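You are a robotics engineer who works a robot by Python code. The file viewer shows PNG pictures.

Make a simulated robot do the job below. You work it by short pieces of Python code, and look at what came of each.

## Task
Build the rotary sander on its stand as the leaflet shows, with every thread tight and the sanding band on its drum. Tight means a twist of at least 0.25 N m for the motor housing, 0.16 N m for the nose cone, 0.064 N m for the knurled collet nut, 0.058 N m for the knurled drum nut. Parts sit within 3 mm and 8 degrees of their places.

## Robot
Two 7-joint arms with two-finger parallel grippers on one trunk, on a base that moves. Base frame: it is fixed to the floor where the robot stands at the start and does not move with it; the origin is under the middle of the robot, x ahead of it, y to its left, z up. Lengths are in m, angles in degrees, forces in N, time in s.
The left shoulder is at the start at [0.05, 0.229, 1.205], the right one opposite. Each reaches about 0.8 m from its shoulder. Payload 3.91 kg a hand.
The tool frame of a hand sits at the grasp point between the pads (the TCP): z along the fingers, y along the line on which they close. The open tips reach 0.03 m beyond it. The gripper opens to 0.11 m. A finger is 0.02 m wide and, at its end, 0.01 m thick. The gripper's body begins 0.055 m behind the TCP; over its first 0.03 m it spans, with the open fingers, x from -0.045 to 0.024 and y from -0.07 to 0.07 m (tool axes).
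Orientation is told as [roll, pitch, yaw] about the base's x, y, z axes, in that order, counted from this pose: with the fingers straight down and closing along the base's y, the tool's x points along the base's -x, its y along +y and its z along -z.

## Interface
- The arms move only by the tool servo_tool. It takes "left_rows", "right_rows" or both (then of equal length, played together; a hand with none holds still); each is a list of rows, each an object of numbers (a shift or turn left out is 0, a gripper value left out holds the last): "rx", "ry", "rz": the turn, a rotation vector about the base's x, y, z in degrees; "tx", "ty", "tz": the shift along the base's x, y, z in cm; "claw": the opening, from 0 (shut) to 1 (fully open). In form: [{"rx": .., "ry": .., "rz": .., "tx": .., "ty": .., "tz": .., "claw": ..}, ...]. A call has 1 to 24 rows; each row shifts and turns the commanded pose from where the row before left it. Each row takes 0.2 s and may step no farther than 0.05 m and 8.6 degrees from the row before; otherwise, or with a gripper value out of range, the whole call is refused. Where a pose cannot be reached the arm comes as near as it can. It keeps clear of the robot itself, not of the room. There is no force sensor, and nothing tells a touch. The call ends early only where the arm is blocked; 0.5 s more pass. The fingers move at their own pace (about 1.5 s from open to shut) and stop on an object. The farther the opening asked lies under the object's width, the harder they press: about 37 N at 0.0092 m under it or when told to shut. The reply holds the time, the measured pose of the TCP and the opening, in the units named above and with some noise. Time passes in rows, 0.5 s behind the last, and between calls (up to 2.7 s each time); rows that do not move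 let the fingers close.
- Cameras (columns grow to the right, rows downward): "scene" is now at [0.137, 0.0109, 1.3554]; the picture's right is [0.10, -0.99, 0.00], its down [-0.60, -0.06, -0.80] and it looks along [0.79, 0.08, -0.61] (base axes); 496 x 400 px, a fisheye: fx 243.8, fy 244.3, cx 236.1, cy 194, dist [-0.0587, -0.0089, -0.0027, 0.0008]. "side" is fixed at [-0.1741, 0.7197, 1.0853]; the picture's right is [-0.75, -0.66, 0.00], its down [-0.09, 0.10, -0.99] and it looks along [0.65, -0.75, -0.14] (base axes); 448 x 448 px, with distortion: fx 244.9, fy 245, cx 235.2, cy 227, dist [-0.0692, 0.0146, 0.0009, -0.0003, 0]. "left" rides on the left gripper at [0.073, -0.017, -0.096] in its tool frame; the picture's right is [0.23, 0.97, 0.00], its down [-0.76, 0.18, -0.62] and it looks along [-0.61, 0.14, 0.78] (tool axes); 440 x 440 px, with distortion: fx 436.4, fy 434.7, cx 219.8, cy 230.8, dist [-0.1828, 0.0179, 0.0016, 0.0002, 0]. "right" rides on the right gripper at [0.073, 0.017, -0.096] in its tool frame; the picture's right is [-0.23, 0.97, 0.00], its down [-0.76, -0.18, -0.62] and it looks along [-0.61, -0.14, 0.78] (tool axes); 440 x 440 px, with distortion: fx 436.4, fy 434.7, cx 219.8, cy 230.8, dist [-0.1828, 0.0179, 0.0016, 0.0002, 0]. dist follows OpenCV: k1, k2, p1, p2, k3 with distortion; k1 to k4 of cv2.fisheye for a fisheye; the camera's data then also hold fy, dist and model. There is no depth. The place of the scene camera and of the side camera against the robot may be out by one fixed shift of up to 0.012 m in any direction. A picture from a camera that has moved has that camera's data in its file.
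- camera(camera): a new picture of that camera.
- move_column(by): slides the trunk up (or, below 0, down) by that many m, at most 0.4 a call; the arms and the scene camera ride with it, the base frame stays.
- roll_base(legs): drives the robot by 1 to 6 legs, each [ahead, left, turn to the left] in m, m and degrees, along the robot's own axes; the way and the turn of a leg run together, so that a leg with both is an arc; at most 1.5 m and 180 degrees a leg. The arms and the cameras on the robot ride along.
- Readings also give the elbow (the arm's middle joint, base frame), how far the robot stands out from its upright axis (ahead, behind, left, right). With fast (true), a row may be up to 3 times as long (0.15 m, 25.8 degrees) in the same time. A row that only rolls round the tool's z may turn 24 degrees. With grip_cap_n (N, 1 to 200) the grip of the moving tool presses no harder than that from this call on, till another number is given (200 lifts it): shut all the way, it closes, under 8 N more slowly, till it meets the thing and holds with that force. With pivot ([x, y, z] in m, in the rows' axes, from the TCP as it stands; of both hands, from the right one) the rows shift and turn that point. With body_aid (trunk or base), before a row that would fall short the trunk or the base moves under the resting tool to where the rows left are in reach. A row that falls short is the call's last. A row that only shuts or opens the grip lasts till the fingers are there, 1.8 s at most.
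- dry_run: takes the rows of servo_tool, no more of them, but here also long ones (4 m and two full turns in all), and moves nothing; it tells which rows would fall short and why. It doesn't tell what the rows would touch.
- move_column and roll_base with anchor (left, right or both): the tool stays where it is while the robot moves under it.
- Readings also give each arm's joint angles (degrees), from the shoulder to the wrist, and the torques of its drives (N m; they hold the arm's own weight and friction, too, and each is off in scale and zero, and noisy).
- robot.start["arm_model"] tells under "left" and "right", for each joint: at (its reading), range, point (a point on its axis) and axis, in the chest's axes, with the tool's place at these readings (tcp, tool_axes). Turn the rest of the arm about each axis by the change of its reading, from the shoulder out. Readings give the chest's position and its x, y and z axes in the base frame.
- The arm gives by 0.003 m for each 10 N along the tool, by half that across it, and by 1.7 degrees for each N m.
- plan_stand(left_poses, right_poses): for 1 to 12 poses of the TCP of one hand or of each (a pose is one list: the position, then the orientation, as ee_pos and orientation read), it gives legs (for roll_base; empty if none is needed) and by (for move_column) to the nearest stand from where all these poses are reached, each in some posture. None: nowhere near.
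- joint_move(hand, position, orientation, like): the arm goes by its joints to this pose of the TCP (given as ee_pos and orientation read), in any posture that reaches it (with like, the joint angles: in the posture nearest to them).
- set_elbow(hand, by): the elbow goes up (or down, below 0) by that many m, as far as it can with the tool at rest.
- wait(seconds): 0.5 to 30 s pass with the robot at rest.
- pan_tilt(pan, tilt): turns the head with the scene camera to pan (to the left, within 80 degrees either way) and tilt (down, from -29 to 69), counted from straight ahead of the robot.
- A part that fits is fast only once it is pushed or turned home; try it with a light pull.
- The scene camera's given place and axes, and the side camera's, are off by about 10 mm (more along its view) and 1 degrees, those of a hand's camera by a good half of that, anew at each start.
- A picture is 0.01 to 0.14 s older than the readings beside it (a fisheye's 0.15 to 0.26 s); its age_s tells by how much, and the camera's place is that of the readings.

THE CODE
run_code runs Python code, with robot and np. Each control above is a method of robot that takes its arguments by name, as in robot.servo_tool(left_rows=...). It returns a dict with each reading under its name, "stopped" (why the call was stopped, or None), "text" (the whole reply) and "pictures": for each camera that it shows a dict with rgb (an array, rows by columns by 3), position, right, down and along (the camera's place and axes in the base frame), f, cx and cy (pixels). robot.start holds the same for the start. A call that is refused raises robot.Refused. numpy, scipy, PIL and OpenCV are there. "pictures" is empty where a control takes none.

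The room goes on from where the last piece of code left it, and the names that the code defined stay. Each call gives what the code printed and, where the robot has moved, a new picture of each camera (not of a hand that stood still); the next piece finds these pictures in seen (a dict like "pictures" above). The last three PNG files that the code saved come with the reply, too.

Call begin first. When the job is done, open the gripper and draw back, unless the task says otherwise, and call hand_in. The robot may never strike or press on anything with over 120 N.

Request:
begin()

```text
The code runs in /workdir/runs/start0.
t: 0.0
left_ee_pos: [0.3666, 0.198, 1.0845]
left_orientation: [0.0, 0.0, 0.1]
left_gripper_width: 0.1103
left_joint angles: [122.3, 52.2, -113.2, 123.2, 107.9, -82.4, 65.9]
left_joint torques: [12.37, -1.16, 6.7, -2.77, 0.1, -0.07, -0.03]
left_elbow: [0.2273, 0.464, 1.3095]
right_ee_pos: [0.3709, -0.1904, 1.0608]
right_orientation: [0.0, 0.1, 0.0]
right_gripper_width: 0.1098
right_joint angles: [66.1, 46.0, -52.8, 123.1, -93.8, 115.0, -109.2]
right_joint torques: [8.89, 1.76, 4.02, 0.07, -0.01, 0.1, 0.15]
right_elbow: [0.2613, -0.44, 1.1259]
trunk travel left (down, up): [-0.425, 0.078]
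robot x, y, heading: [0.0005, 0.002, 0.1]
stands out: [0.416, 0.295, 0.529, 0.511]
chest position: [-0.0008, -0.0004, 1.2048]
chest axes: [[1.0, 0.0, 0.0], [0.0, 1.0, 0.0], [0.0, 0.0, 1.0]]
head pan, tilt: [5.8, 37.3]
at 0 s; pictures: scene, right, left, side
```

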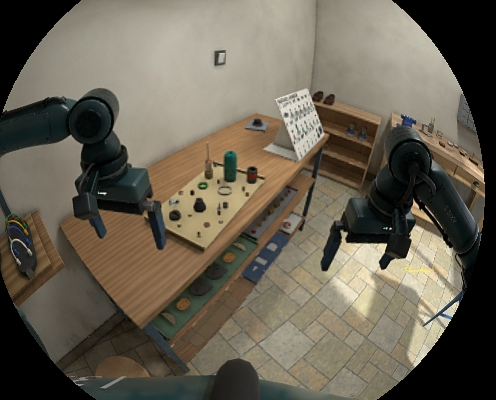

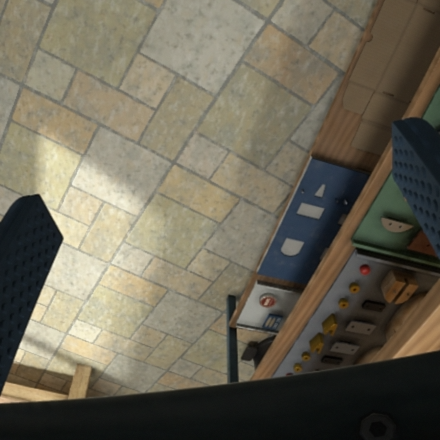

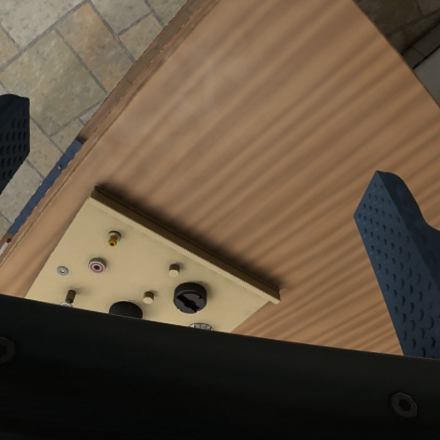

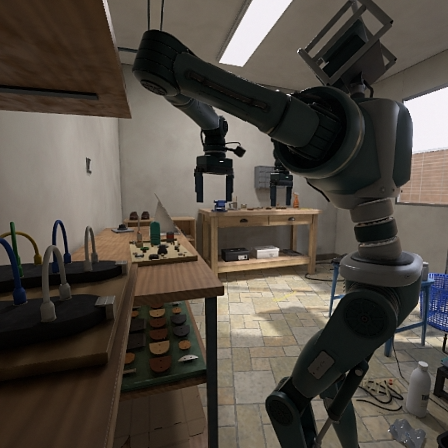

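```python
import json, cv2
from PIL import Image
s=robot.start
for k,v in s.items():
    if k not in('pictures','text'): print(k, v)
for k,p in s['pictures'].items():
    print(k,{a:(b if a!='rgb' else b.shape) for a,b in p.items()})
def save(img,name,scale=1,crop=None):
    if isinstance(img,dict): img=img['rgb']
    img=np.asarray(img)
    if crop: 
        x0,y0,x1,y1=crop; img=img[max(0,y0):y1,max(0,x0):x1]
    im=cv2.resize(img,None,fx=scale,fy=scale,interpolation=cv2.INTER_CUBIC) if scale!=1 else img
    Image.fromarray(im).save(name)
save(s['pictures']['scene'],'a.png',4,(120,70,380,290))
print([m for m in dir(robot) if not m.startswith('_')])
```

```text
stopped None
t 0.0
left_ee_pos [0.3666, 0.198, 1.0845]
left_orientation [0.0, 0.0, 0.1]
left_gripper_width 0.1103
left_joint angles [122.3, 52.2, -113.2, 123.2, 107.9, -82.4, 65.9]
left_joint torques [12.37, -1.16, 6.7, -2.77, 0.1, -0.07, -0.03]
left_elbow [0.2273, 0.464, 1.3095]
right_ee_pos [0.3709, -0.1904, 1.0608]
right_orientation [0.0, 0.1, 0.0]
right_gripper_width 0.1098
right_joint angles [66.1, 46.0, -52.8, 123.1, -93.8, 115.0, -109.2]
right_joint torques [8.89, 1.76, 4.02, 0.07, -0.01, 0.1, 0.15]
right_elbow [0.2613, -0.44, 1.1259]
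trunk travel left (down, up) [-0.425, 0.078]
robot x, y, heading [0.0005, 0.002, 0.1]
stands out [0.416, 0.295, 0.529, 0.511]
chest position [-0.0008, -0.0004, 1.2048]
chest axes [[1.0, 0.0, 0.0], [0.0, 1.0, 0.0], [0.0, 0.0, 1.0]]
head pan, tilt [5.8, 37.3]
arm_model {'left': {'at': [122.31, 52.22, -113.16, 123.24, 107.9, -82.4, 65.91], 'range': [[-66.0, 170.0], [-23.0, 147.0], [-147.0, 147.0], [2.0, 144.0], [-164.0, 164.0], [-115.0, 115.0], [-172.0, 172.0]], 'point': [[0.05, 0.1646, 0.0], [0.05, 0.229, 0.0], [0.0982, 0.3025, 0.0305], [0.227, 0.4627, 0.1026], [0.2836, 0.383, 0.096], [0.3664, 0.1985, 0.0689], [0.3664, 0.1985, 0.0139]], 'axis': [[0.0, -1.0, 0.0], [-0.5345, 0.0, 0.8451], [-0.5178, -0.7904, -0.3275], [0.2288, 0.2409, -0.9432], [-0.4057, 0.9044, 0.1326], [-0.9124, -0.4093, -0.0001], [0.0001, -0.0003, 1.0]], 'slides': [False, False, False, False, False, False, False], 'tcp': [0.3664, 0.1985, -0.1211], 'tool_axes': [[-1.0, -0.0012, 0.0001], [-0.0012, 1.0, 0.0003], [-0.0001, 0.0003, -1.0]]}, 'right': {'at': [66.12, 46.0, -52.78, 123.07, -93.82, 115.0, -109.15], 'range': [[-66.0, 170.0], [-23.0, 147.0], [-147.0, 147.0], [2.0, 144.0], [-164.0, 164.0], [-115.0, 115.0], [-172.0, 172.0]], 'point': [[0.05, -0.1646, 0.0], [0.05, -0.229, 0.0], [0.1091, -0.2959, -0.0262], [0.2623, -0.4409, -0.0808], [0.3099, -0.3647, -0.0414], [0.3706, -0.1901, 0.0448], [0.3706, -0.1901, -0.0102]], 'axis': [[0.0, -1.0, 0.0], [-0.4048, 0.0, -0.9144], [0.6353, -0.7193, -0.2812], [-0.0755, -0.4202, 0.9043], [0.2974, 0.8561, 0.4227], [-0.9446, 0.3282, 0.0], [0.0, 0.0001, -1.0]], 'slides': [False, False, False, False, False, False, False], 'tcp': [0.3706, -0.1901, -0.1452], 'tool_axes': [[-1.0, 0.0001, 0.0], [0.0001, 1.0, 0.0001], [0.0, 0.0001, -1.0]]}}
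scene {'position': array([0.137 , 0.0109, 1.3554]), 'right': array([ 0.1009, -0.9949,  0.    ]), 'down': array([-0.603 , -0.0611, -0.7954]), 'along': array([ 0.7913,  0.0802, -0.6061]), 'f': 243.8, 'cx': 236.1, 'cy': 194.0, 'fy': 244.3, 'dist': array([-0.0587, -0.0089, -0.0027,  0.0008]), 'model': 'fisheye', 'age_s': 0.201, 'rgb': (400, 496, 3)}
right {'position': array([ 0.297 , -0.174 ,  1.1562]), 'right': array([ 2.285e-01,  9.735e-01, -2.000e-04]), 'down': array([ 0.7612, -0.1785,  0.6236]), 'along': array([ 0.607 , -0.1427, -0.7818]), 'f': 436.4, 'cx': 219.8, 'cy': 230.8, 'fy': 434.7, 'dist': array([-0.1828,  0.0179,  0.0016,  0.0002,  0.    ]), 'model': 'radial', 'age_s': 0.101, 'rgb': (440, 440, 3)}
left {'position': array([0.2931, 0.1821, 1.1791]), 'right': array([-2.270e-01,  9.739e-01, -6.000e-04]), 'down': array([0.7618, 0.1779, 0.6229]), 'along': array([ 0.6068,  0.141 , -0.7823]), 'f': 436.4, 'cx': 219.8, 'cy': 230.8, 'fy': 434.7, 'dist': array([-0.1828,  0.0179,  0.0016,  0.0002,  0.    ]), 'model': 'radial', 'age_s': 0.126, 'rgb': (440, 440, 3)}
side {'position': array([-0.1741,  0.7197,  1.0853]), 'right': array([-0.7524, -0.6587,  0.    ]), 'down': array([-0.0894,  0.1021, -0.9907]), 'along': array([ 0.6526, -0.7454, -0.1357]), 'f': 244.9, 'cx': 235.2, 'cy': 227.0, 'fy': 245.0, 'dist': array([-0.0692,  0.0146,  0.0009, -0.0003,  0.    ]), 'model': 'radial', 'age_s': 0.128, 'rgb': (448, 448, 3)}
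['Refused', 'start']
at 0 s; pictures: a.png
```

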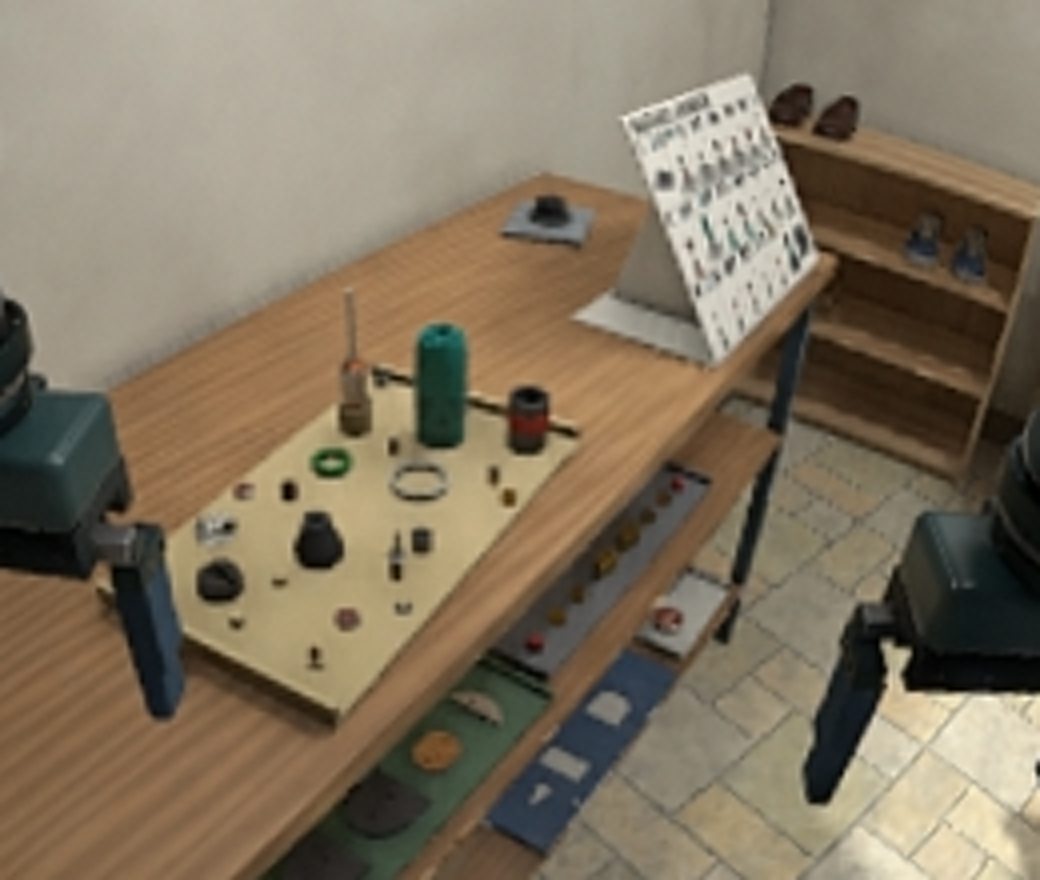

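```python
lib = r'''
import numpy as np, cv2, pickle, time
from PIL import Image
from scipy.spatial.transform import Rotation as Rot
np.set_printoptions(precision=4,suppress=True,linewidth=160)
def save(img,name,scale=1,crop=None):
    if isinstance(img,dict): img=img['rgb']
    img=np.asarray(img)
    if crop:
        x0,y0,x1,y1=[int(c) for c in crop]; img=img[max(0,y0):y1,max(0,x0):x1]
    im=cv2.resize(img,None,fx=scale,fy=scale,interpolation=cv2.INTER_CUBIC) if scale!=1 else img
    Image.fromarray(im).save(name)
def Kof(p): return np.array([[p['f'],0,p['cx']],[0,p.get('fy',p['f']),p['cy']],[0,0,1.]])
def Rof(p):
    R=np.array([p['right'],p['down'],p['along']],float).T
    u,_,vt=np.linalg.svd(R); return u@vt
def undist(p,uv):
    uv=np.asarray(uv,float).reshape(-1,1,2)
    if p.get('model')=='fisheye':
        return cv2.fisheye.undistortPoints(uv,Kof(p),np.asarray(p['dist'],float)).reshape(-1,2)
    return cv2.undistortPointsIter(uv,Kof(p),np.asarray(p['dist'],float),None,None,(3,50,1e-9)).reshape(-1,2)
def ray(p,uv):
    n=undist(p,uv); d=np.c_[n,np.ones(len(n))]@Rof(p).T
    d/=np.linalg.norm(d,axis=1)[:,None]
    return d if np.ndim(uv)>1 else d[0]
def proj(p,X):
    one=np.ndim(X)==1
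    Xc=(np.asarray(X,float).reshape(-1,3)-p['position'])@Rof(p)
    if p.get('model')=='fisheye':
        uv=cv2.fisheye.projectPoints(Xc.reshape(-1,1,3),np.zeros(3),np.zeros(3),Kof(p),np.asarray(p['dist'],float))[0].reshape(-1,2)
    else:
        uv=cv2.projectPoints(Xc,np.zeros(3),np.zeros(3),Kof(p),np.asarray(p['dist'],float))[0].reshape(-1,2)
    return uv[0] if one else uv
def onz(p,uv,z):
    d=ray(p,uv); o=np.asarray(p['position'])
    t=(z-o[2])/d[...,2]
    return o+d*(t[...,None] if np.ndim(t) else t)
def tri(obs):
    A=np.zeros((3,3));b=np.zeros(3)
    for p,uv in obs:
        d=ray(p,uv);M=np.eye(3)-np.outer(d,d);A+=M;b+=M@p['position']
    X=np.linalg.solve(A,b)
    return X,[np.round(proj(p,X)-np.array(uv),1).tolist() for p,uv in obs]
'''
open('lib.py','w').write(lib); exec(lib)
P=robot.start['pictures']
save(P['side'],'a.png',4,(100,170,260,320))
save(P['left'],'b.png',2)
sc=P['scene'];sd=P['side'];L=P['left']
print(tri([(sc,(204,249.5)),(L,(96,190))]))
print(tri([(sc,(219/4+120,580/4+70)),(L,(190,294))]))
```

```text
(array([0.5014, 0.1277, 0.8947]), [[-0.5, 1.9], [-2.1, 5.6]])
(array([0.5799, 0.2205, 0.9216]), [[-0.2, 3.5], [-1.5, 10.5]])
at 0 s; pictures: a.png, b.png
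```

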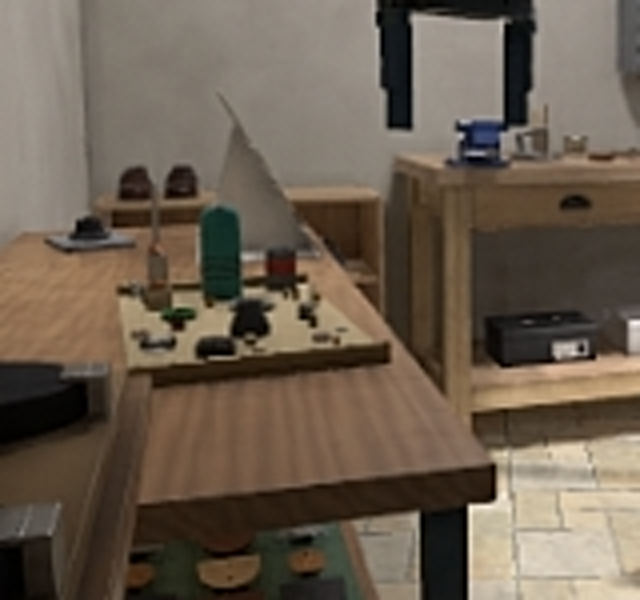

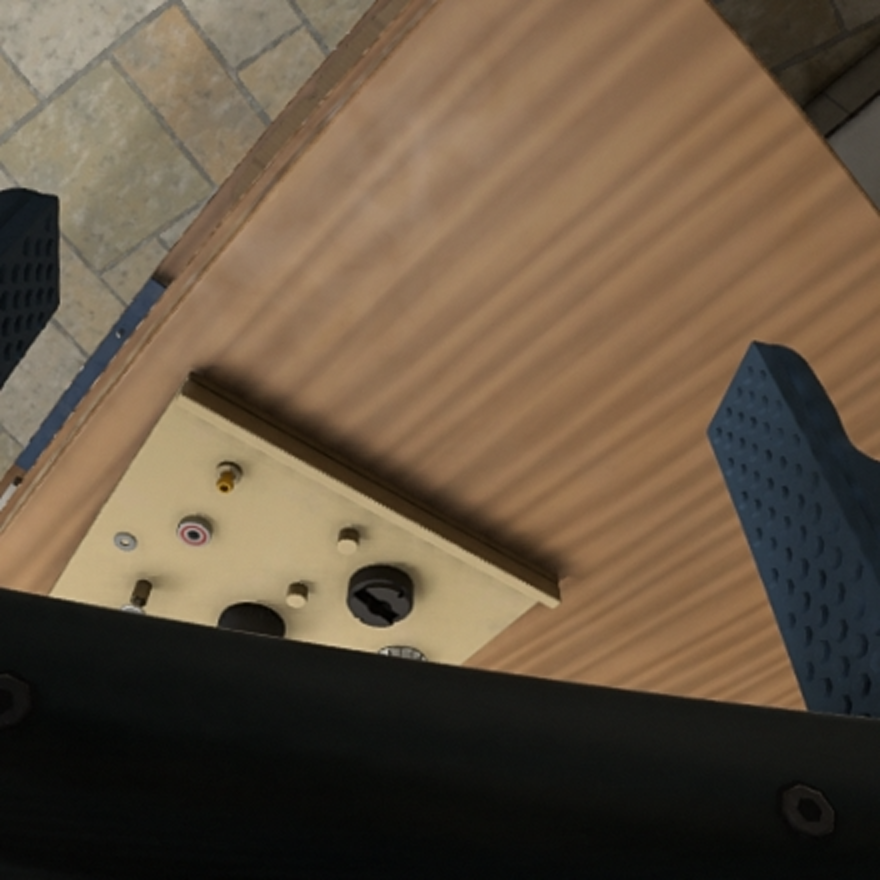

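```python
def a(x,y): return (x/4+120-.4,y/4+70-.4)
def b(x,y): return (x/4+100-.4,y/4+170-.4)
for n,u,v in [('housing top',a(443,326),b(220,208)),('shaft top',a(349,289),b(156,170)),('tray fl',a(337,717),b(388,347)),('stand',a(550,203),b(89,219)),('leaf tl',a(622,118),b(233,123)),('leaf tr',a(748,74),b(219,92)),('bench near corner',(142,326),b(495,465))]:
    print(n,tri([(sc,u),(sd,v)]))
for z in (0.85,0.87,0.89):
    print(z)
    for n,u in [('near front',(142,326)),('far front',a(835,258)),('far back',a(545,174)),('near back',(61,226)),('tray1',a(337,717)),('tray2',a(580,432)),('tray3',a(375,372)),('tray4',a(100,590)),('stand',a(548,225)),('leafbl',a(716,364)),('leafbr',a(818,260))]:
        print('  ',n,onz(sc,u,z))
```

```text
housing top (array([0.8866, 0.1038, 0.9588]), [[0.9, 2.0], [-1.0, -1.3]])
shaft top (array([0.8742, 0.1852, 1.0045]), [[0.1, 0.3], [-0.1, -0.2]])
tray fl (array([0.5385, 0.1359, 0.8513]), [[0.9, 1.9], [-1.1, -0.9]])
stand (array([1.4305, 0.0236, 0.888 ]), [[0.1, 0.2], [-0.1, -0.2]])
leaf tl (array([ 1.1382, -0.0617,  1.0709]), [[2.2, 6.0], [-2.3, -4.1]])
leaf tr (array([ 1.4585, -0.2426,  1.0956]), [[0.2, 0.3], [-0.2, -0.2]])
bench near corner (array([0.292 , 0.2452, 0.8282]), [[0.8, 1.9], [-1.6, -0.8]])
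0.85
   near front [0.2899 0.2388 0.85  ]
   far front [ 1.4134 -0.3918  0.85  ]
   far back [1.6832 0.0369 0.85  ]
   near back [0.5426 0.6905 0.85  ]
   tray1 [0.5457 0.1398 0.85  ]
   tray2 [ 0.9093 -0.0191  0.85  ]
   tray3 [1.0015 0.1938 0.85  ]
   tray4 [0.6456 0.3581 0.85  ]
   stand [1.4448 0.0261 0.85  ]
   leafbl [ 1.062  -0.1683  0.85  ]
   leafbr [ 1.3976 -0.3618  0.85  ]
0.87
   near front [0.2839 0.2298 0.87  ]
   far front [ 1.3628 -0.3759  0.87  ]
   far back [1.622  0.0358 0.87  ]
   near back [0.5266 0.6636 0.87  ]
   tray1 [0.5295 0.1347 0.87  ]
   tray2 [ 0.8787 -0.0179  0.87  ]
   tray3 [0.9673 0.1865 0.87  ]
   tray4 [0.6254 0.3444 0.87  ]
   stand [1.393  0.0255 0.87  ]
   leafbl [ 1.0254 -0.1612  0.87  ]
   leafbr [ 1.3478 -0.347   0.87  ]
0.89
   near front [0.2778 0.2208 0.89  ]
   far front [ 1.3123 -0.3599  0.89  ]
   far back [1.5608 0.0348 0.89  ]
   near back [0.5105 0.6367 0.89  ]
   tray1 [0.5133 0.1296 0.89  ]
   tray2 [ 0.8482 -0.0167  0.89  ]
   tray3 [0.9331 0.1793 0.89  ]
   tray4 [0.6053 0.3306 0.89  ]
   stand [1.3413 0.0249 0.89  ]
   leafbl [ 0.9888 -0.1541  0.89  ]
   leafbr [ 1.2979 -0.3323  0.89  ]
at 0 s; pictures: none, as the robot has not moved
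```

```python
ims=[]
for pan,tilt in [(-45,45),(-80,50),(0,69),(60,55)]:
    r=robot.pan_tilt(pan=pan,tilt=tilt)
    r=robot.camera(camera='scene')
    ims.append(r['pictures']['scene']['rgb'])
print(r['text'])
save(np.vstack([np.hstack(ims[:2]),np.hstack(ims[2:])]),'a.png',1.3)
```

```text
taken
at 7 s; pictures: scene, side, a.png
```

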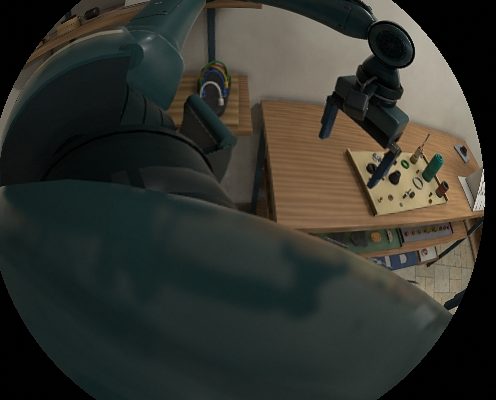

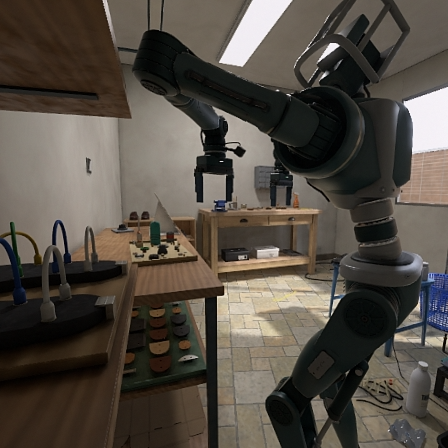

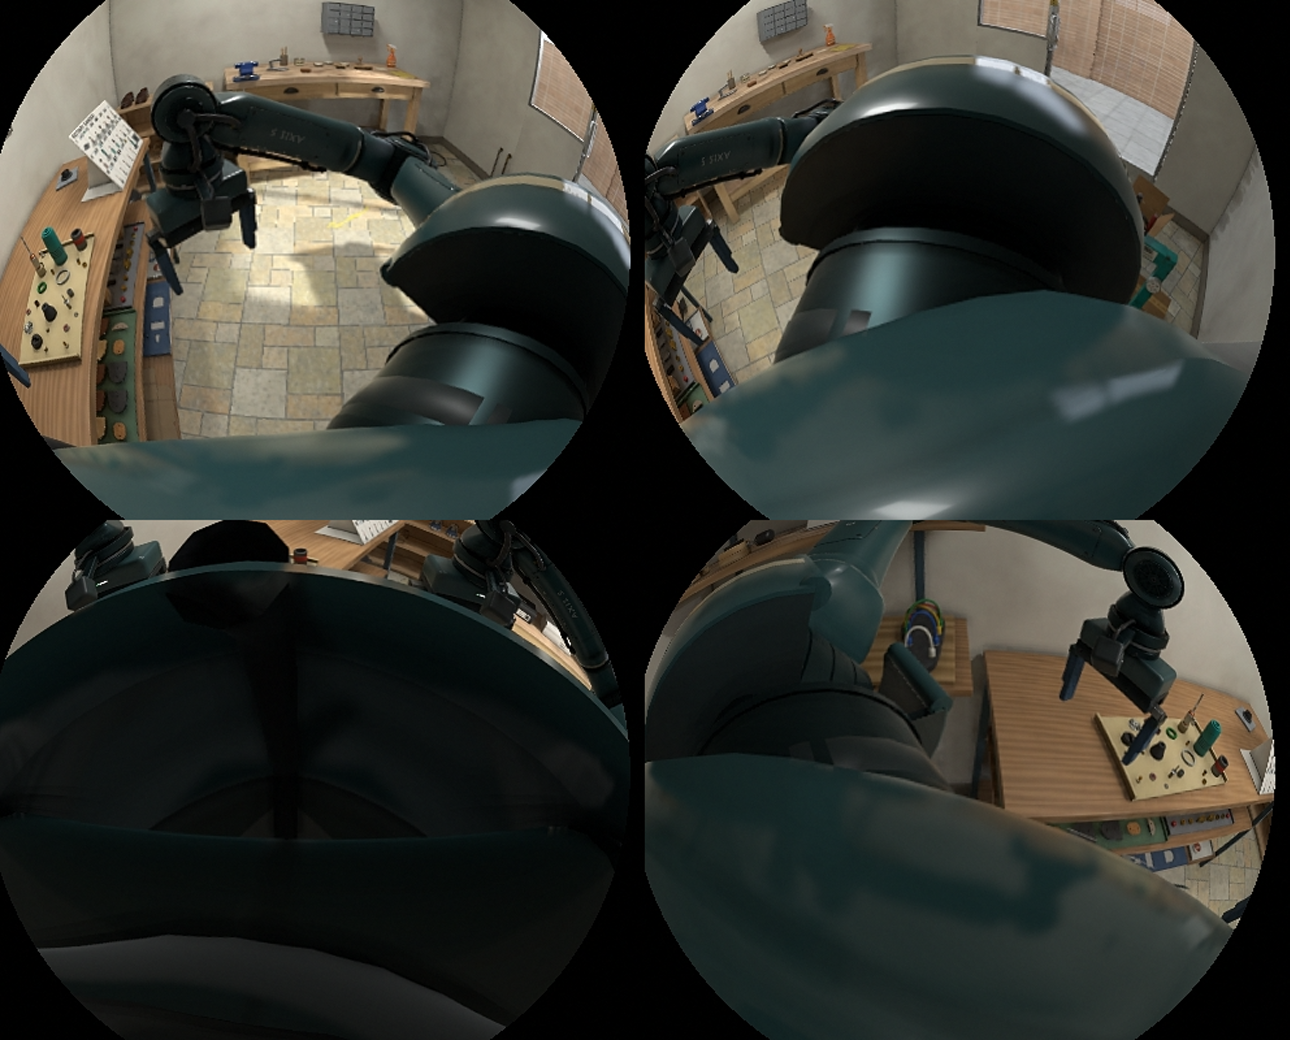

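```python
C0=np.array([0.292,0.245]);th=np.radians(-29.3)
U=np.array([np.cos(th),np.sin(th)]);V=np.array([-np.sin(th),np.cos(th)])
def uv(X): d=np.asarray(X)[:2]-C0; return np.array([d@U,d@V])
for n,p,px in [('chair leg',sc,(424,324)),('chair leg',sd,(330,345)),('chair leg',sd,(400,360)),('bottle',sd,(420,415)),('cable',sd,(360,395)),('table2 leg',sd,(310,272)),('table2 leg',sd,(213,290)),('shoe rack',sc,(361,189)),('benchleg',sc,(301,230)),('benchleg',sc,(187,370)),('yellow',sc,(420,270))]:
    X=onz(p,px,0);print(n,X,uv(X))
r=robot.pan_tilt(pan=-20,tilt=40)
print(r['text'])
```

```text
chair leg [ 0.5264 -1.2933  0.    ] [ 0.9572 -1.2268]
chair leg [ 0.3641 -0.9424  0.    ] [ 0.644  -1.0002]
chair leg [-0.0644 -1.0697  0.    ] [ 0.3326 -1.3209]
bottle [-0.2064 -0.6475  0.    ] [ 0.0021 -1.0222]
cable [ 0.0654 -0.5932  0.    ] [ 0.2126 -0.8419]
table2 leg [ 1.2007 -2.4412  0.    ] [ 2.107  -1.8979]
table2 leg [ 1.7605 -1.107   0.    ] [ 1.9423 -0.4604]
shoe rack [ 2.1269 -1.1175  0.    ] [ 2.2669 -0.2902]
benchleg [ 1.4908 -0.3692  0.    ] [1.346  0.0511]
benchleg [0.3276 0.296  0.    ] [0.0061 0.0619]
yellow [ 1.0341 -1.4204  0.    ] [ 1.4622 -1.0892]
t: 8.6
left_ee_pos: [0.3666, 0.1981, 1.0845]
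left_orientation: [0.0, 0.0, 0.1]
left_gripper_width: 0.1103
left_joint angles: [122.3, 52.2, -113.2, 123.2, 107.9, -82.4, 65.9]
left_joint torques: [12.44, -1.19, 6.73, -2.69, 0.09, -0.08, -0.01]
left_elbow: [0.2273, 0.464, 1.3095]
right_ee_pos: [0.3709, -0.1904, 1.0608]
right_orientation: [0.0, 0.1, 0.0]
right_gripper_width: 0.1098
right_joint angles: [66.1, 46.0, -52.8, 123.1, -93.8, 115.0, -109.2]
right_joint torques: [8.78, 1.69, 3.89, -0.1, -0.01, 0.13, 0.15]
right_elbow: [0.2613, -0.44, 1.1259]
trunk travel left (down, up): [-0.425, 0.078]
robot x, y, heading: [0.0005, 0.002, 0.1]
stands out: [0.416, 0.295, 0.529, 0.511]
chest position: [-0.0008, -0.0004, 1.2048]
chest axes: [[1.0, 0.0, 0.0], [0.0, 1.0, 0.0], [0.0, 0.0, 1.0]]
head pan, tilt: [-20.1, 40.1]
at 9 s; pictures: scene, side
```

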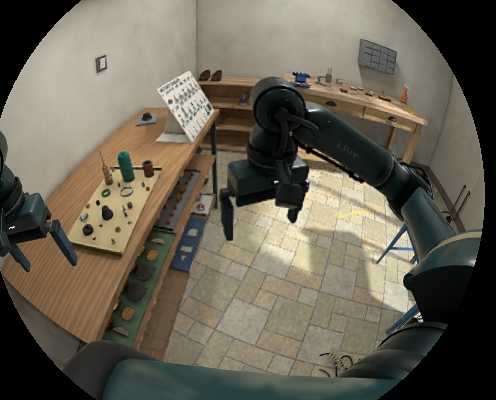

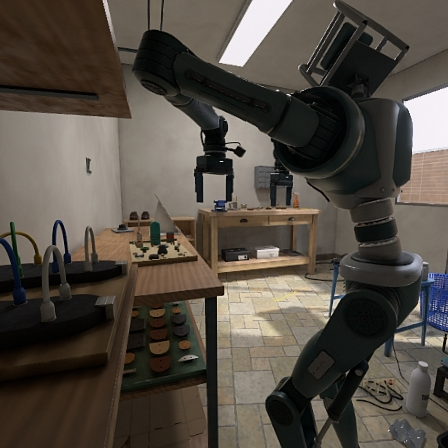

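```python
lib2 = r'''
R0=np.diag([-1.,1,-1])
ST={'r':None}
def o2R(o): return Rot.from_euler('xyz',o,degrees=True).as_matrix()@R0
def R2o(R): return Rot.from_matrix(R@R0).as_euler('xyz',degrees=True)
def upd(r):
    if 'left_ee_pos' in r: ST['r']=r
    if r.get('stopped'): print('STOPPED:',r['stopped'])
    return r
def pose(h,r=None):
    r=r or ST['r']; return np.array(r[h+'_ee_pos'],float),o2R(r[h+'_orientation'])
def show(h=None):
    r=ST['r']
    for k in ([h] if h else ['left','right']):
        print(k,r[k+'_ee_pos'],r[k+'_orientation'],'w',r[k+'_gripper_width'],'q',r[k+'_joint angles'],'t',r['t'])
def rv(v): return Rot.from_rotvec(np.radians(np.asarray(v,float))).as_matrix()
def row(dp=(0,0,0),dr=(0,0,0),claw=None):
    d=dict(tx=float(dp[0]*100),ty=float(dp[1]*100),tz=float(dp[2]*100),rx=float(dr[0]),ry=float(dr[1]),rz=float(dr[2]))
    if claw is not None: d['claw']=float(claw)
    return d
def play(h,rows,**kw):
    r=None
    for i in range(0,len(rows),24):
        r=upd(robot.servo_tool(**{h+'_rows':rows[i:i+24]},**kw))
        if r.get('stopped'): break
    return r
def mkrows(dp,dr=(0,0,0),step=0.03,astep=7,claw=None,n=None):
    dp=np.asarray(dp,float);dr=np.asarray(dr,float)
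    n=n or max(1,int(np.ceil(max(np.linalg.norm(dp)/step,np.linalg.norm(dr)/astep)-1e-9)))
    return [row(dp/n,dr/n,claw) for _ in range(n)]
def rel(h,dp=(0,0,0),dr=(0,0,0),step=0.03,astep=7,claw=None,**kw):
    return play(h,mkrows(dp,dr,step,astep,claw),**kw)
def delta(h,p,R):
    p0,Rc=pose(h)
    dp=np.zeros(3) if p is None else np.asarray(p,float)-p0
    dr=np.zeros(3) if R is None else np.degrees(Rot.from_matrix(R@Rc.T).as_rotvec())
    return dp,dr
def goto(h,p=None,R=None,step=0.03,astep=7,claw=None,**kw):
    dp,dr=delta(h,p,R)
    return rel(h,dp,dr,step,astep,claw,**kw)
def dry(h,p=None,R=None):
    dp,dr=delta(h,p,R)
    n=min(24,max(1,int(np.ceil(max(np.linalg.norm(dp)/.03,np.linalg.norm(dr)/7)))))
    return robot.dry_run(**{h+'_rows':mkrows(dp,dr,n=n)})['text']
def cam(c):
    p=robot.camera(camera=c)['pictures'][c]
    p=dict(p)
    if c in('left','right'): p['tcp']=pose(c)
    p['name']=c
    return p
'''
open('lib2.py','w').write(lib2); exec(lib2)
upd(r)
r=upd(robot.servo_tool(left_rows=mkrows((0,0,0.06),n=3),right_rows=mkrows((0,0,0.08),n=3)))
show()
r=upd(robot.roll_base(legs=[[0.483,-0.436,0],[0,0,60.6]]))
print(r['text'])
r=upd(robot.pan_tilt(pan=-10,tilt=35))
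```

```text
left [0.3665, 0.1994, 1.1443] [0.0, 0.0, 0.1] w 0.1103 q [128.6, 51.3, -108.5, 118.8, 116.5, -90.0, 63.7] t 9.8
right [0.3701, -0.191, 1.14] [-0.1, 0.1, 0.0] w 0.1098 q [91.1, 48.2, -65.2, 118.1, -76.7, 112.1, -107.3] t 9.8
t: 16.7
left_ee_pos: [0.4815, -0.0093, 1.1446]
left_orientation: [0.1, 0.1, 63.3]
left_gripper_width: 0.1103
left_joint angles: [128.6, 51.3, -108.5, 118.8, 116.4, -89.9, 63.7]
left_joint torques: [12.4, -1.67, 6.42, -3.65, 0.08, -0.13, -0.03]
left_elbow: [0.1802, -0.0266, 1.3254]
right_ee_pos: [0.8304, -0.1811, 1.1401]
right_orientation: [0.0, 0.0, 63.2]
right_gripper_width: 0.1098
right_joint angles: [91.0, 48.1, -65.3, 118.0, -76.7, 112.0, -107.3]
right_joint torques: [9.02, 0.19, 3.97, -1.58, -0.04, 0.08, 0.13]
right_elbow: [1.0169, -0.3872, 1.2127]
trunk travel left (down, up): [-0.421, 0.082]
robot x, y, heading: [0.494, -0.4285, 63.2]
stands out: [0.416, 0.295, 0.525, 0.515]
chest position: [0.4942, -0.4275, 1.2014]
chest axes: [[0.4511, 0.8925, 0.0], [-0.8925, 0.4511, -0.0003], [-0.0003, 0.0001, 1.0]]
head pan, tilt: [-20.1, 40.1]
at 18 s; pictures: scene, right, left, side
```

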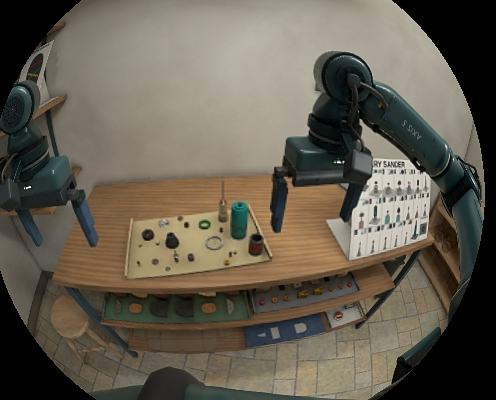

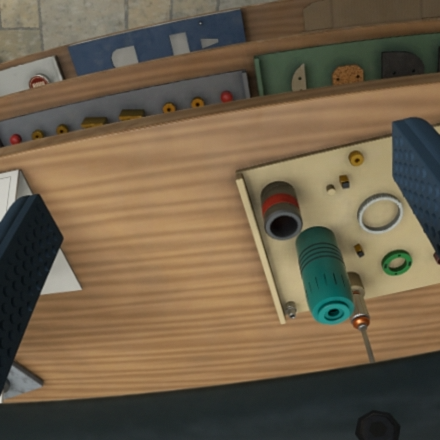

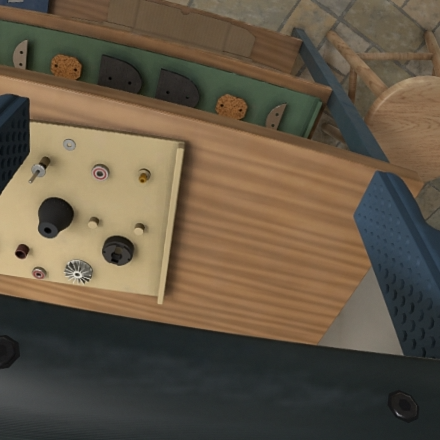

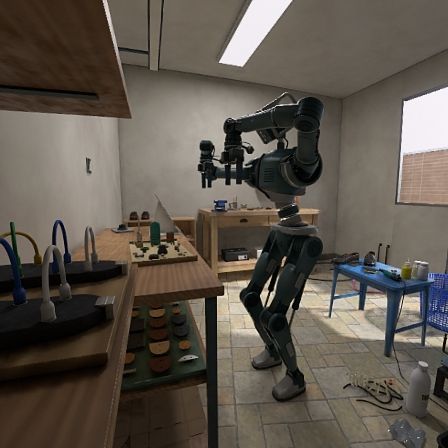

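```python
r=upd(robot.roll_base(legs=[[-0.03,-0.36,-2.5]]))
print(r['robot x, y, heading'], uv(r['robot x, y, heading']))
U3=np.r_[U,0];V3=np.r_[V,0];Z=np.array([0,0,1.])
def B(u,v,z): return np.r_[C0+u*U+v*V,z]
CAMT={'left':dict(p=np.array([0.073,-0.017,-0.096])),'right':dict(p=np.array([0.073,0.017,-0.096]))}
for h in CAMT:
    p0,Rr=pose(h,robot.start);pic=robot.start['pictures'][h]
    CAMT[h]['R']=Rr.T@Rof(pic); CAMT[h]['p']=Rr.T@(pic['position']-p0)
    print(h,CAMT[h])
def campose(h,target,along,down,dist):
    along=np.asarray(along,float);along=along/np.linalg.norm(along)
    down=np.asarray(down,float);down=down-along*(down@along);down/=np.linalg.norm(down)
    Rc=np.array([np.cross(down,along),down,along]).T
    Rt=Rc@CAMT[h]['R'].T
    return np.asarray(target)-along*dist-Rt@CAMT[h]['p'],Rt
Lc=(np.array([1.062,-0.168,0.85])+np.array([1.4585,-0.2426,1.0956]))/2
al=V3*np.cos(np.radians(30))-Z*np.sin(np.radians(30))
p,R=campose('right',Lc,al,Z,0.42)
print(p,uv(p),R2o(R));print(dry('right',p,R))
```

```text
[0.7988, -0.6224, 61.0] [ 0.8665 -0.5084]
left {'p': array([ 0.0735, -0.0158, -0.0946]), 'R': array([[ 0.2253, -0.7621, -0.607 ],
       [ 0.9743,  0.1766,  0.1399],
       [ 0.0006, -0.6229,  0.7823]])}
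right {'p': array([ 0.0741,  0.0164, -0.0953]), 'R': array([[-0.2285, -0.76  , -0.6084],
       [ 0.9735, -0.1785, -0.1427],
       [-0.0002, -0.6249,  0.7807]])}
[ 1.133  -0.4302  1.1216] [ 1.0638 -0.1773] [ -5.1073 -20.7344  74.8428]
every row is in reach
at 22 s; pictures: scene, right, left, side
```

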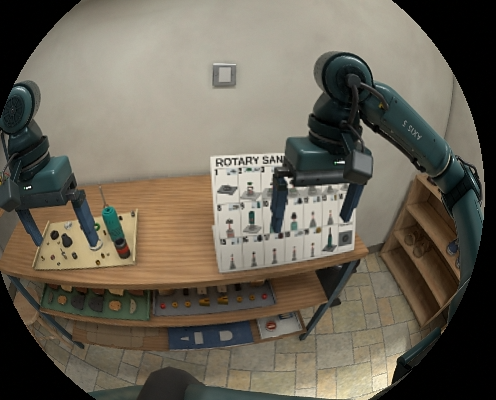

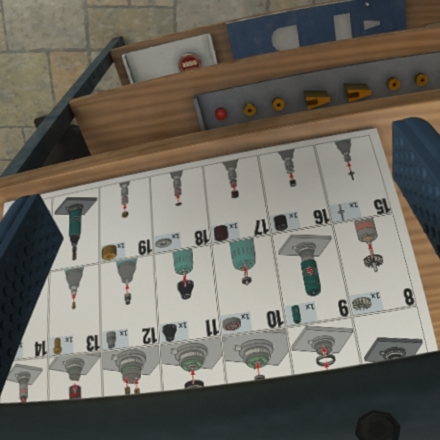

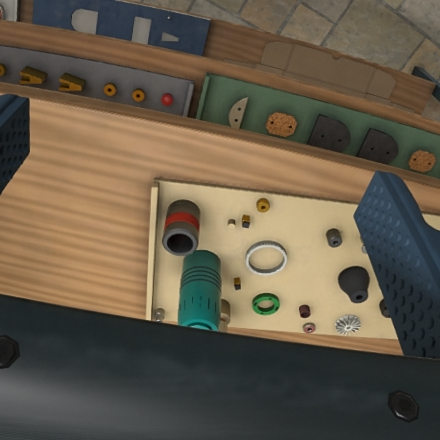

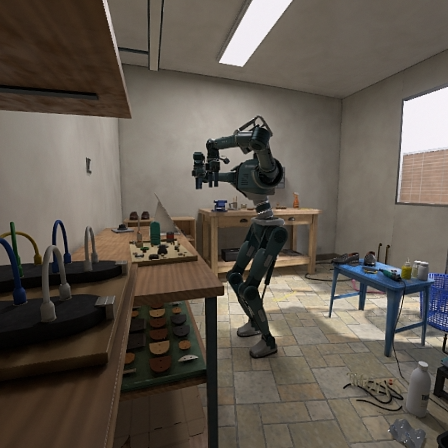

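```python
goto('right',p,R);show('right')
pic=cam('right');LF=[pic]
save(pic['rgb'][::-1,::-1],'a.png',2.5)
```

```text
right [1.1341, -0.431, 1.1223] [-5.2, -21.0, 74.8] w 0.1098 q [95.8, 59.7, -69.6, 142.4, -89.4, 100.5, -111.6] t 23.0
at 23 s; pictures: scene, right, side, a.png
```

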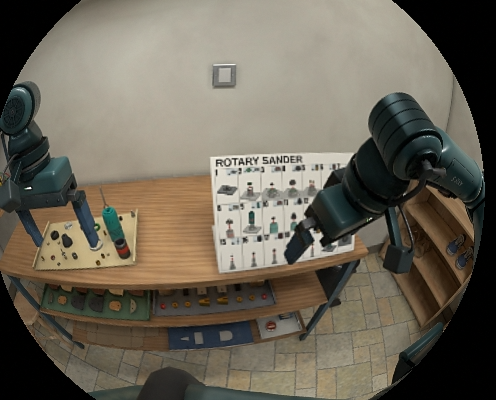

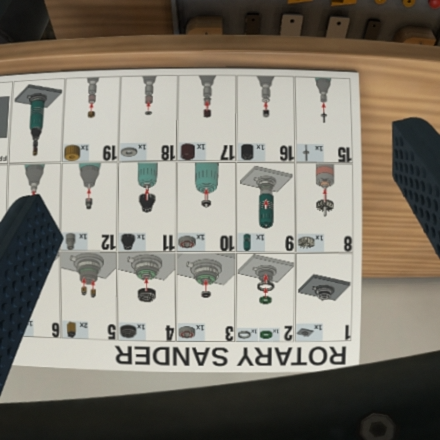

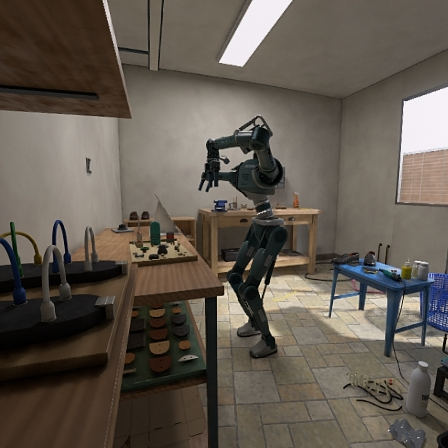

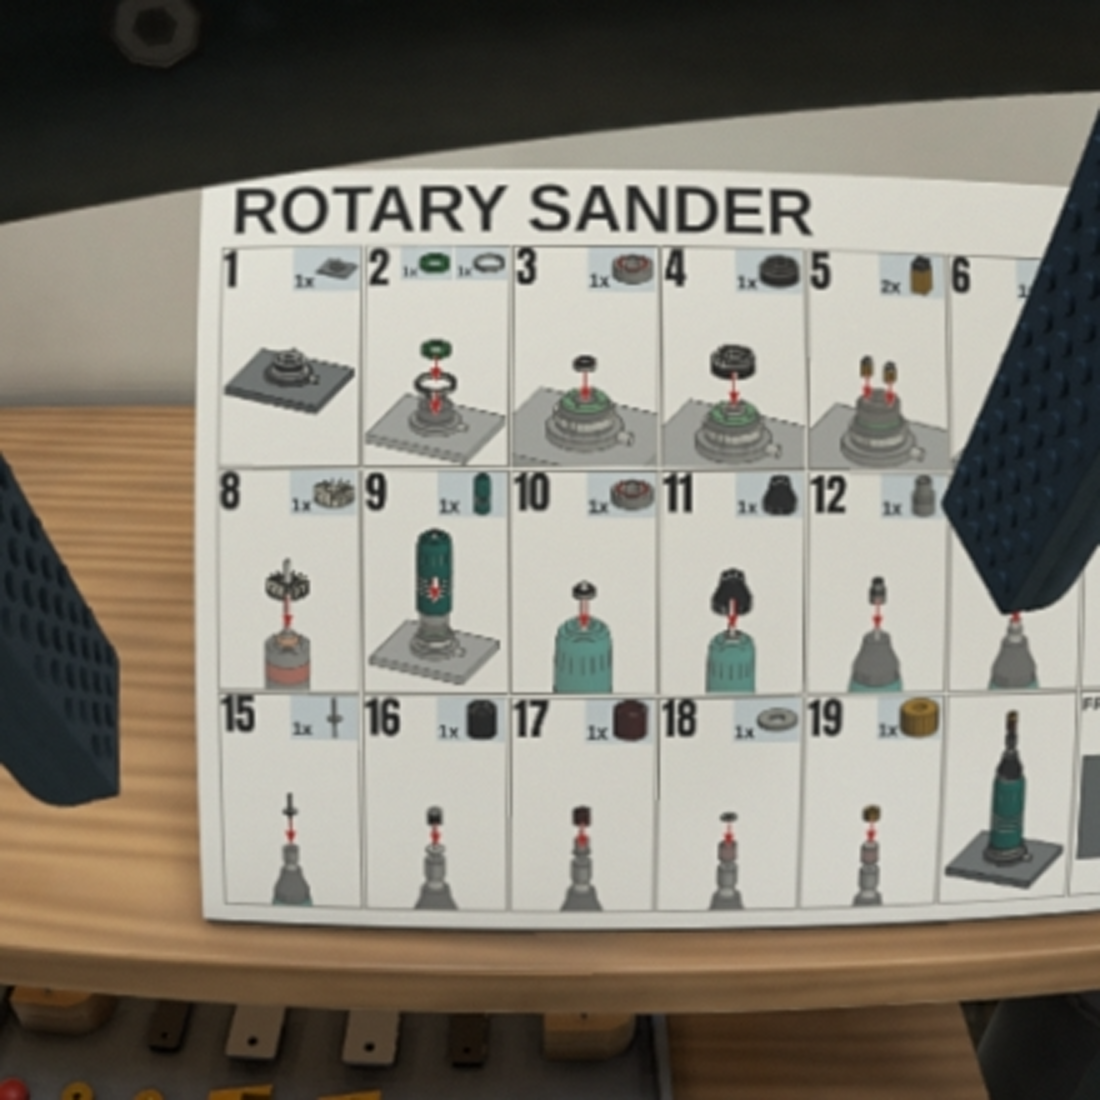

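```python
rel('right',U3*0.10);show('right')
pic=cam('right');LF.append(pic)
save(pic['rgb'][::-1,::-1],'a.png',2.5)
def match(p1,p2,up=2,ratio=0.75):
    sift=cv2.SIFT_create()
    g=[cv2.resize(cv2.cvtColor(p['rgb'],cv2.COLOR_RGB2GRAY),None,fx=up,fy=up,interpolation=cv2.INTER_CUBIC) for p in (p1,p2)]
    k1,d1=sift.detectAndCompute(g[0],None);k2,d2=sift.detectAndCompute(g[1],None)
    ms=cv2.BFMatcher().knnMatch(d1,d2,k=2)
    out=[((np.array(k1[m.queryIdx].pt)+.5)/up-.5,(np.array(k2[m.trainIdx].pt)+.5)/up-.5) for m,n in ms if m.distance<ratio*n.distance]
    return np.array(out)
M=match(LF[0],LF[1]);pts=[]
for u1,u2 in M:
    if np.linalg.norm(u1-u2)<5: continue
    X,e=tri([(LF[0],u1),(LF[1],u2)])
    if np.abs(e).max()<2 and 0.85<X[2]<1.12: pts.append(np.r_[uv(X),X[2]])
pts=np.array(pts);print(len(pts))
A=np.c_[pts[:,0],pts[:,2],np.ones(len(pts))];w=np.ones(len(pts),bool)
for i in range(8):
    c=np.linalg.lstsq(A[w],pts[w,1],rcond=None)[0];e=A@c-pts[:,1];w=np.abs(e)<max(0.003,2*np.median(np.abs(e)))
print(c,w.sum(),pts[w].min(0),pts[w].max(0))
```

```text
right [1.221, -0.4777, 1.1195] [-5.1, -20.7, 74.8] w 0.1098 q [90.9, 84.1, -65.9, 140.9, -88.4, 94.1, -136.5] t 24.3
500
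[-0.0023  0.5571 -0.4662] 443 [0.9546 0.0047 0.8501] [1.2831 0.1411 1.0937]
at 24 s; pictures: scene, right, side, a.png
```

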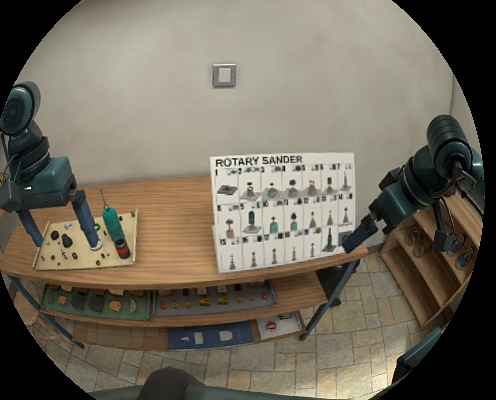

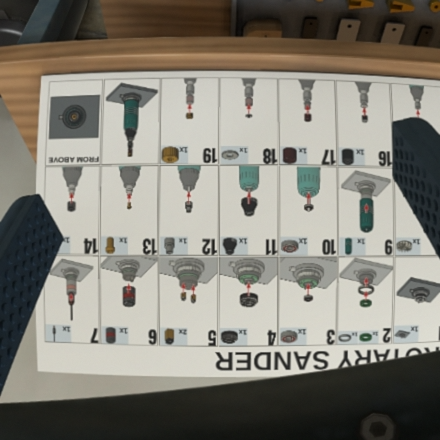

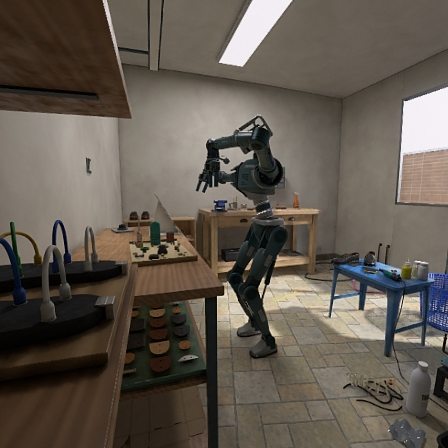

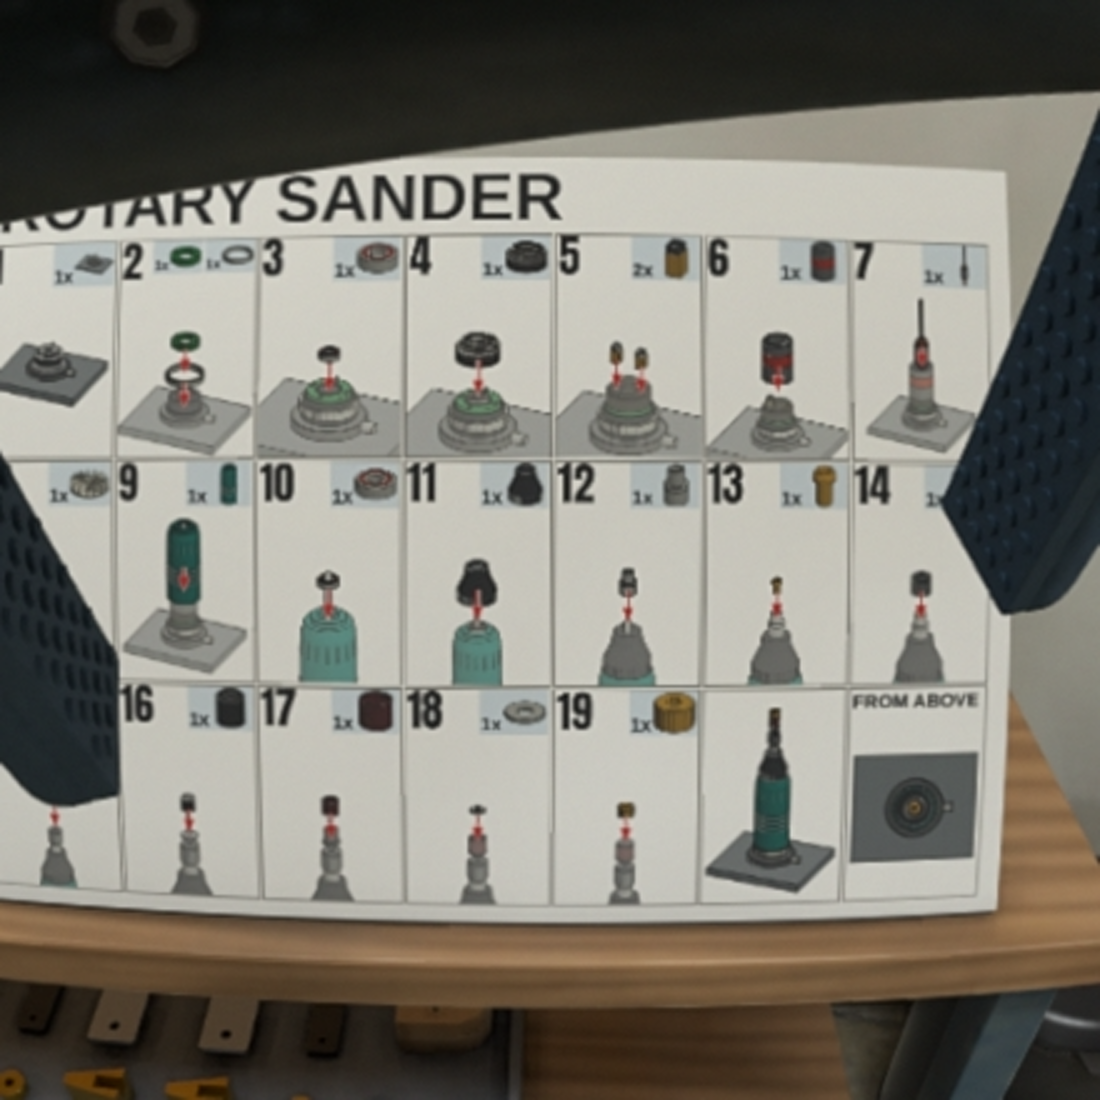

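```python
def onleaf(pic,px):
    d=ray(pic,px);o=pic['position']
    n=V3-0.5571*Z; k=C0@V-0.4685
    return o+d*(k-n@o)/(n@d)
cs=[onleaf(LF[0],(439.5-x/2.5,439.5-y/2.5)) for x,y in[(222,247),(220,900)]]+[onleaf(LF[1],(439.5-x/2.5,439.5-y/2.5)) for x,y in[(988,243),(978,896)]]
print([np.r_[uv(c),c[2]] for c in cs])
def LP(s,t): return (cs[0]*(1-s)+cs[2]*s)*(1-t)+(cs[1]*(1-s)+cs[3]*s)*t
CU={}
order=[(j,i) for j in range(3) for i in (range(3,-1,-1) if j%2==0 else range(4))]
for j,i in order:
    s_=min((2*i+1)/7,6.2/7);t_=(j+0.42)/3
    p,R=campose('right',LP(s_,t_),al,Z,0.205)
    t=dry('right',p,R)
    if 'every row' not in t: print(j,i,t);continue
    r=goto('right',p,R)
    if r['stopped']:break
    CU[(j,i)]=cam('right')
show('right')
for j in range(3):
    save(np.hstack([CU[(j,i)]['rgb'][::-1,::-1][80:370,60:380] for i in range(4) if (j,i) in CU]),f'r{j}.png',1.55)
```

```text
[array([0.9378, 0.129 , 1.0725]), array([0.9342, 0.0028, 0.8461]), array([1.3351, 0.129 , 1.0726]), array([1.3358, 0.0019, 0.8444])]
right [1.1371, -0.2771, 0.93] [-5.5, -20.7, 74.8] w 0.1098 q [81.0, 38.2, -98.5, 111.5, -123.5, 75.4, -113.1] t 39.7
at 40 s; pictures: scene, right, side, r0.png, r1.png, r2.png
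```

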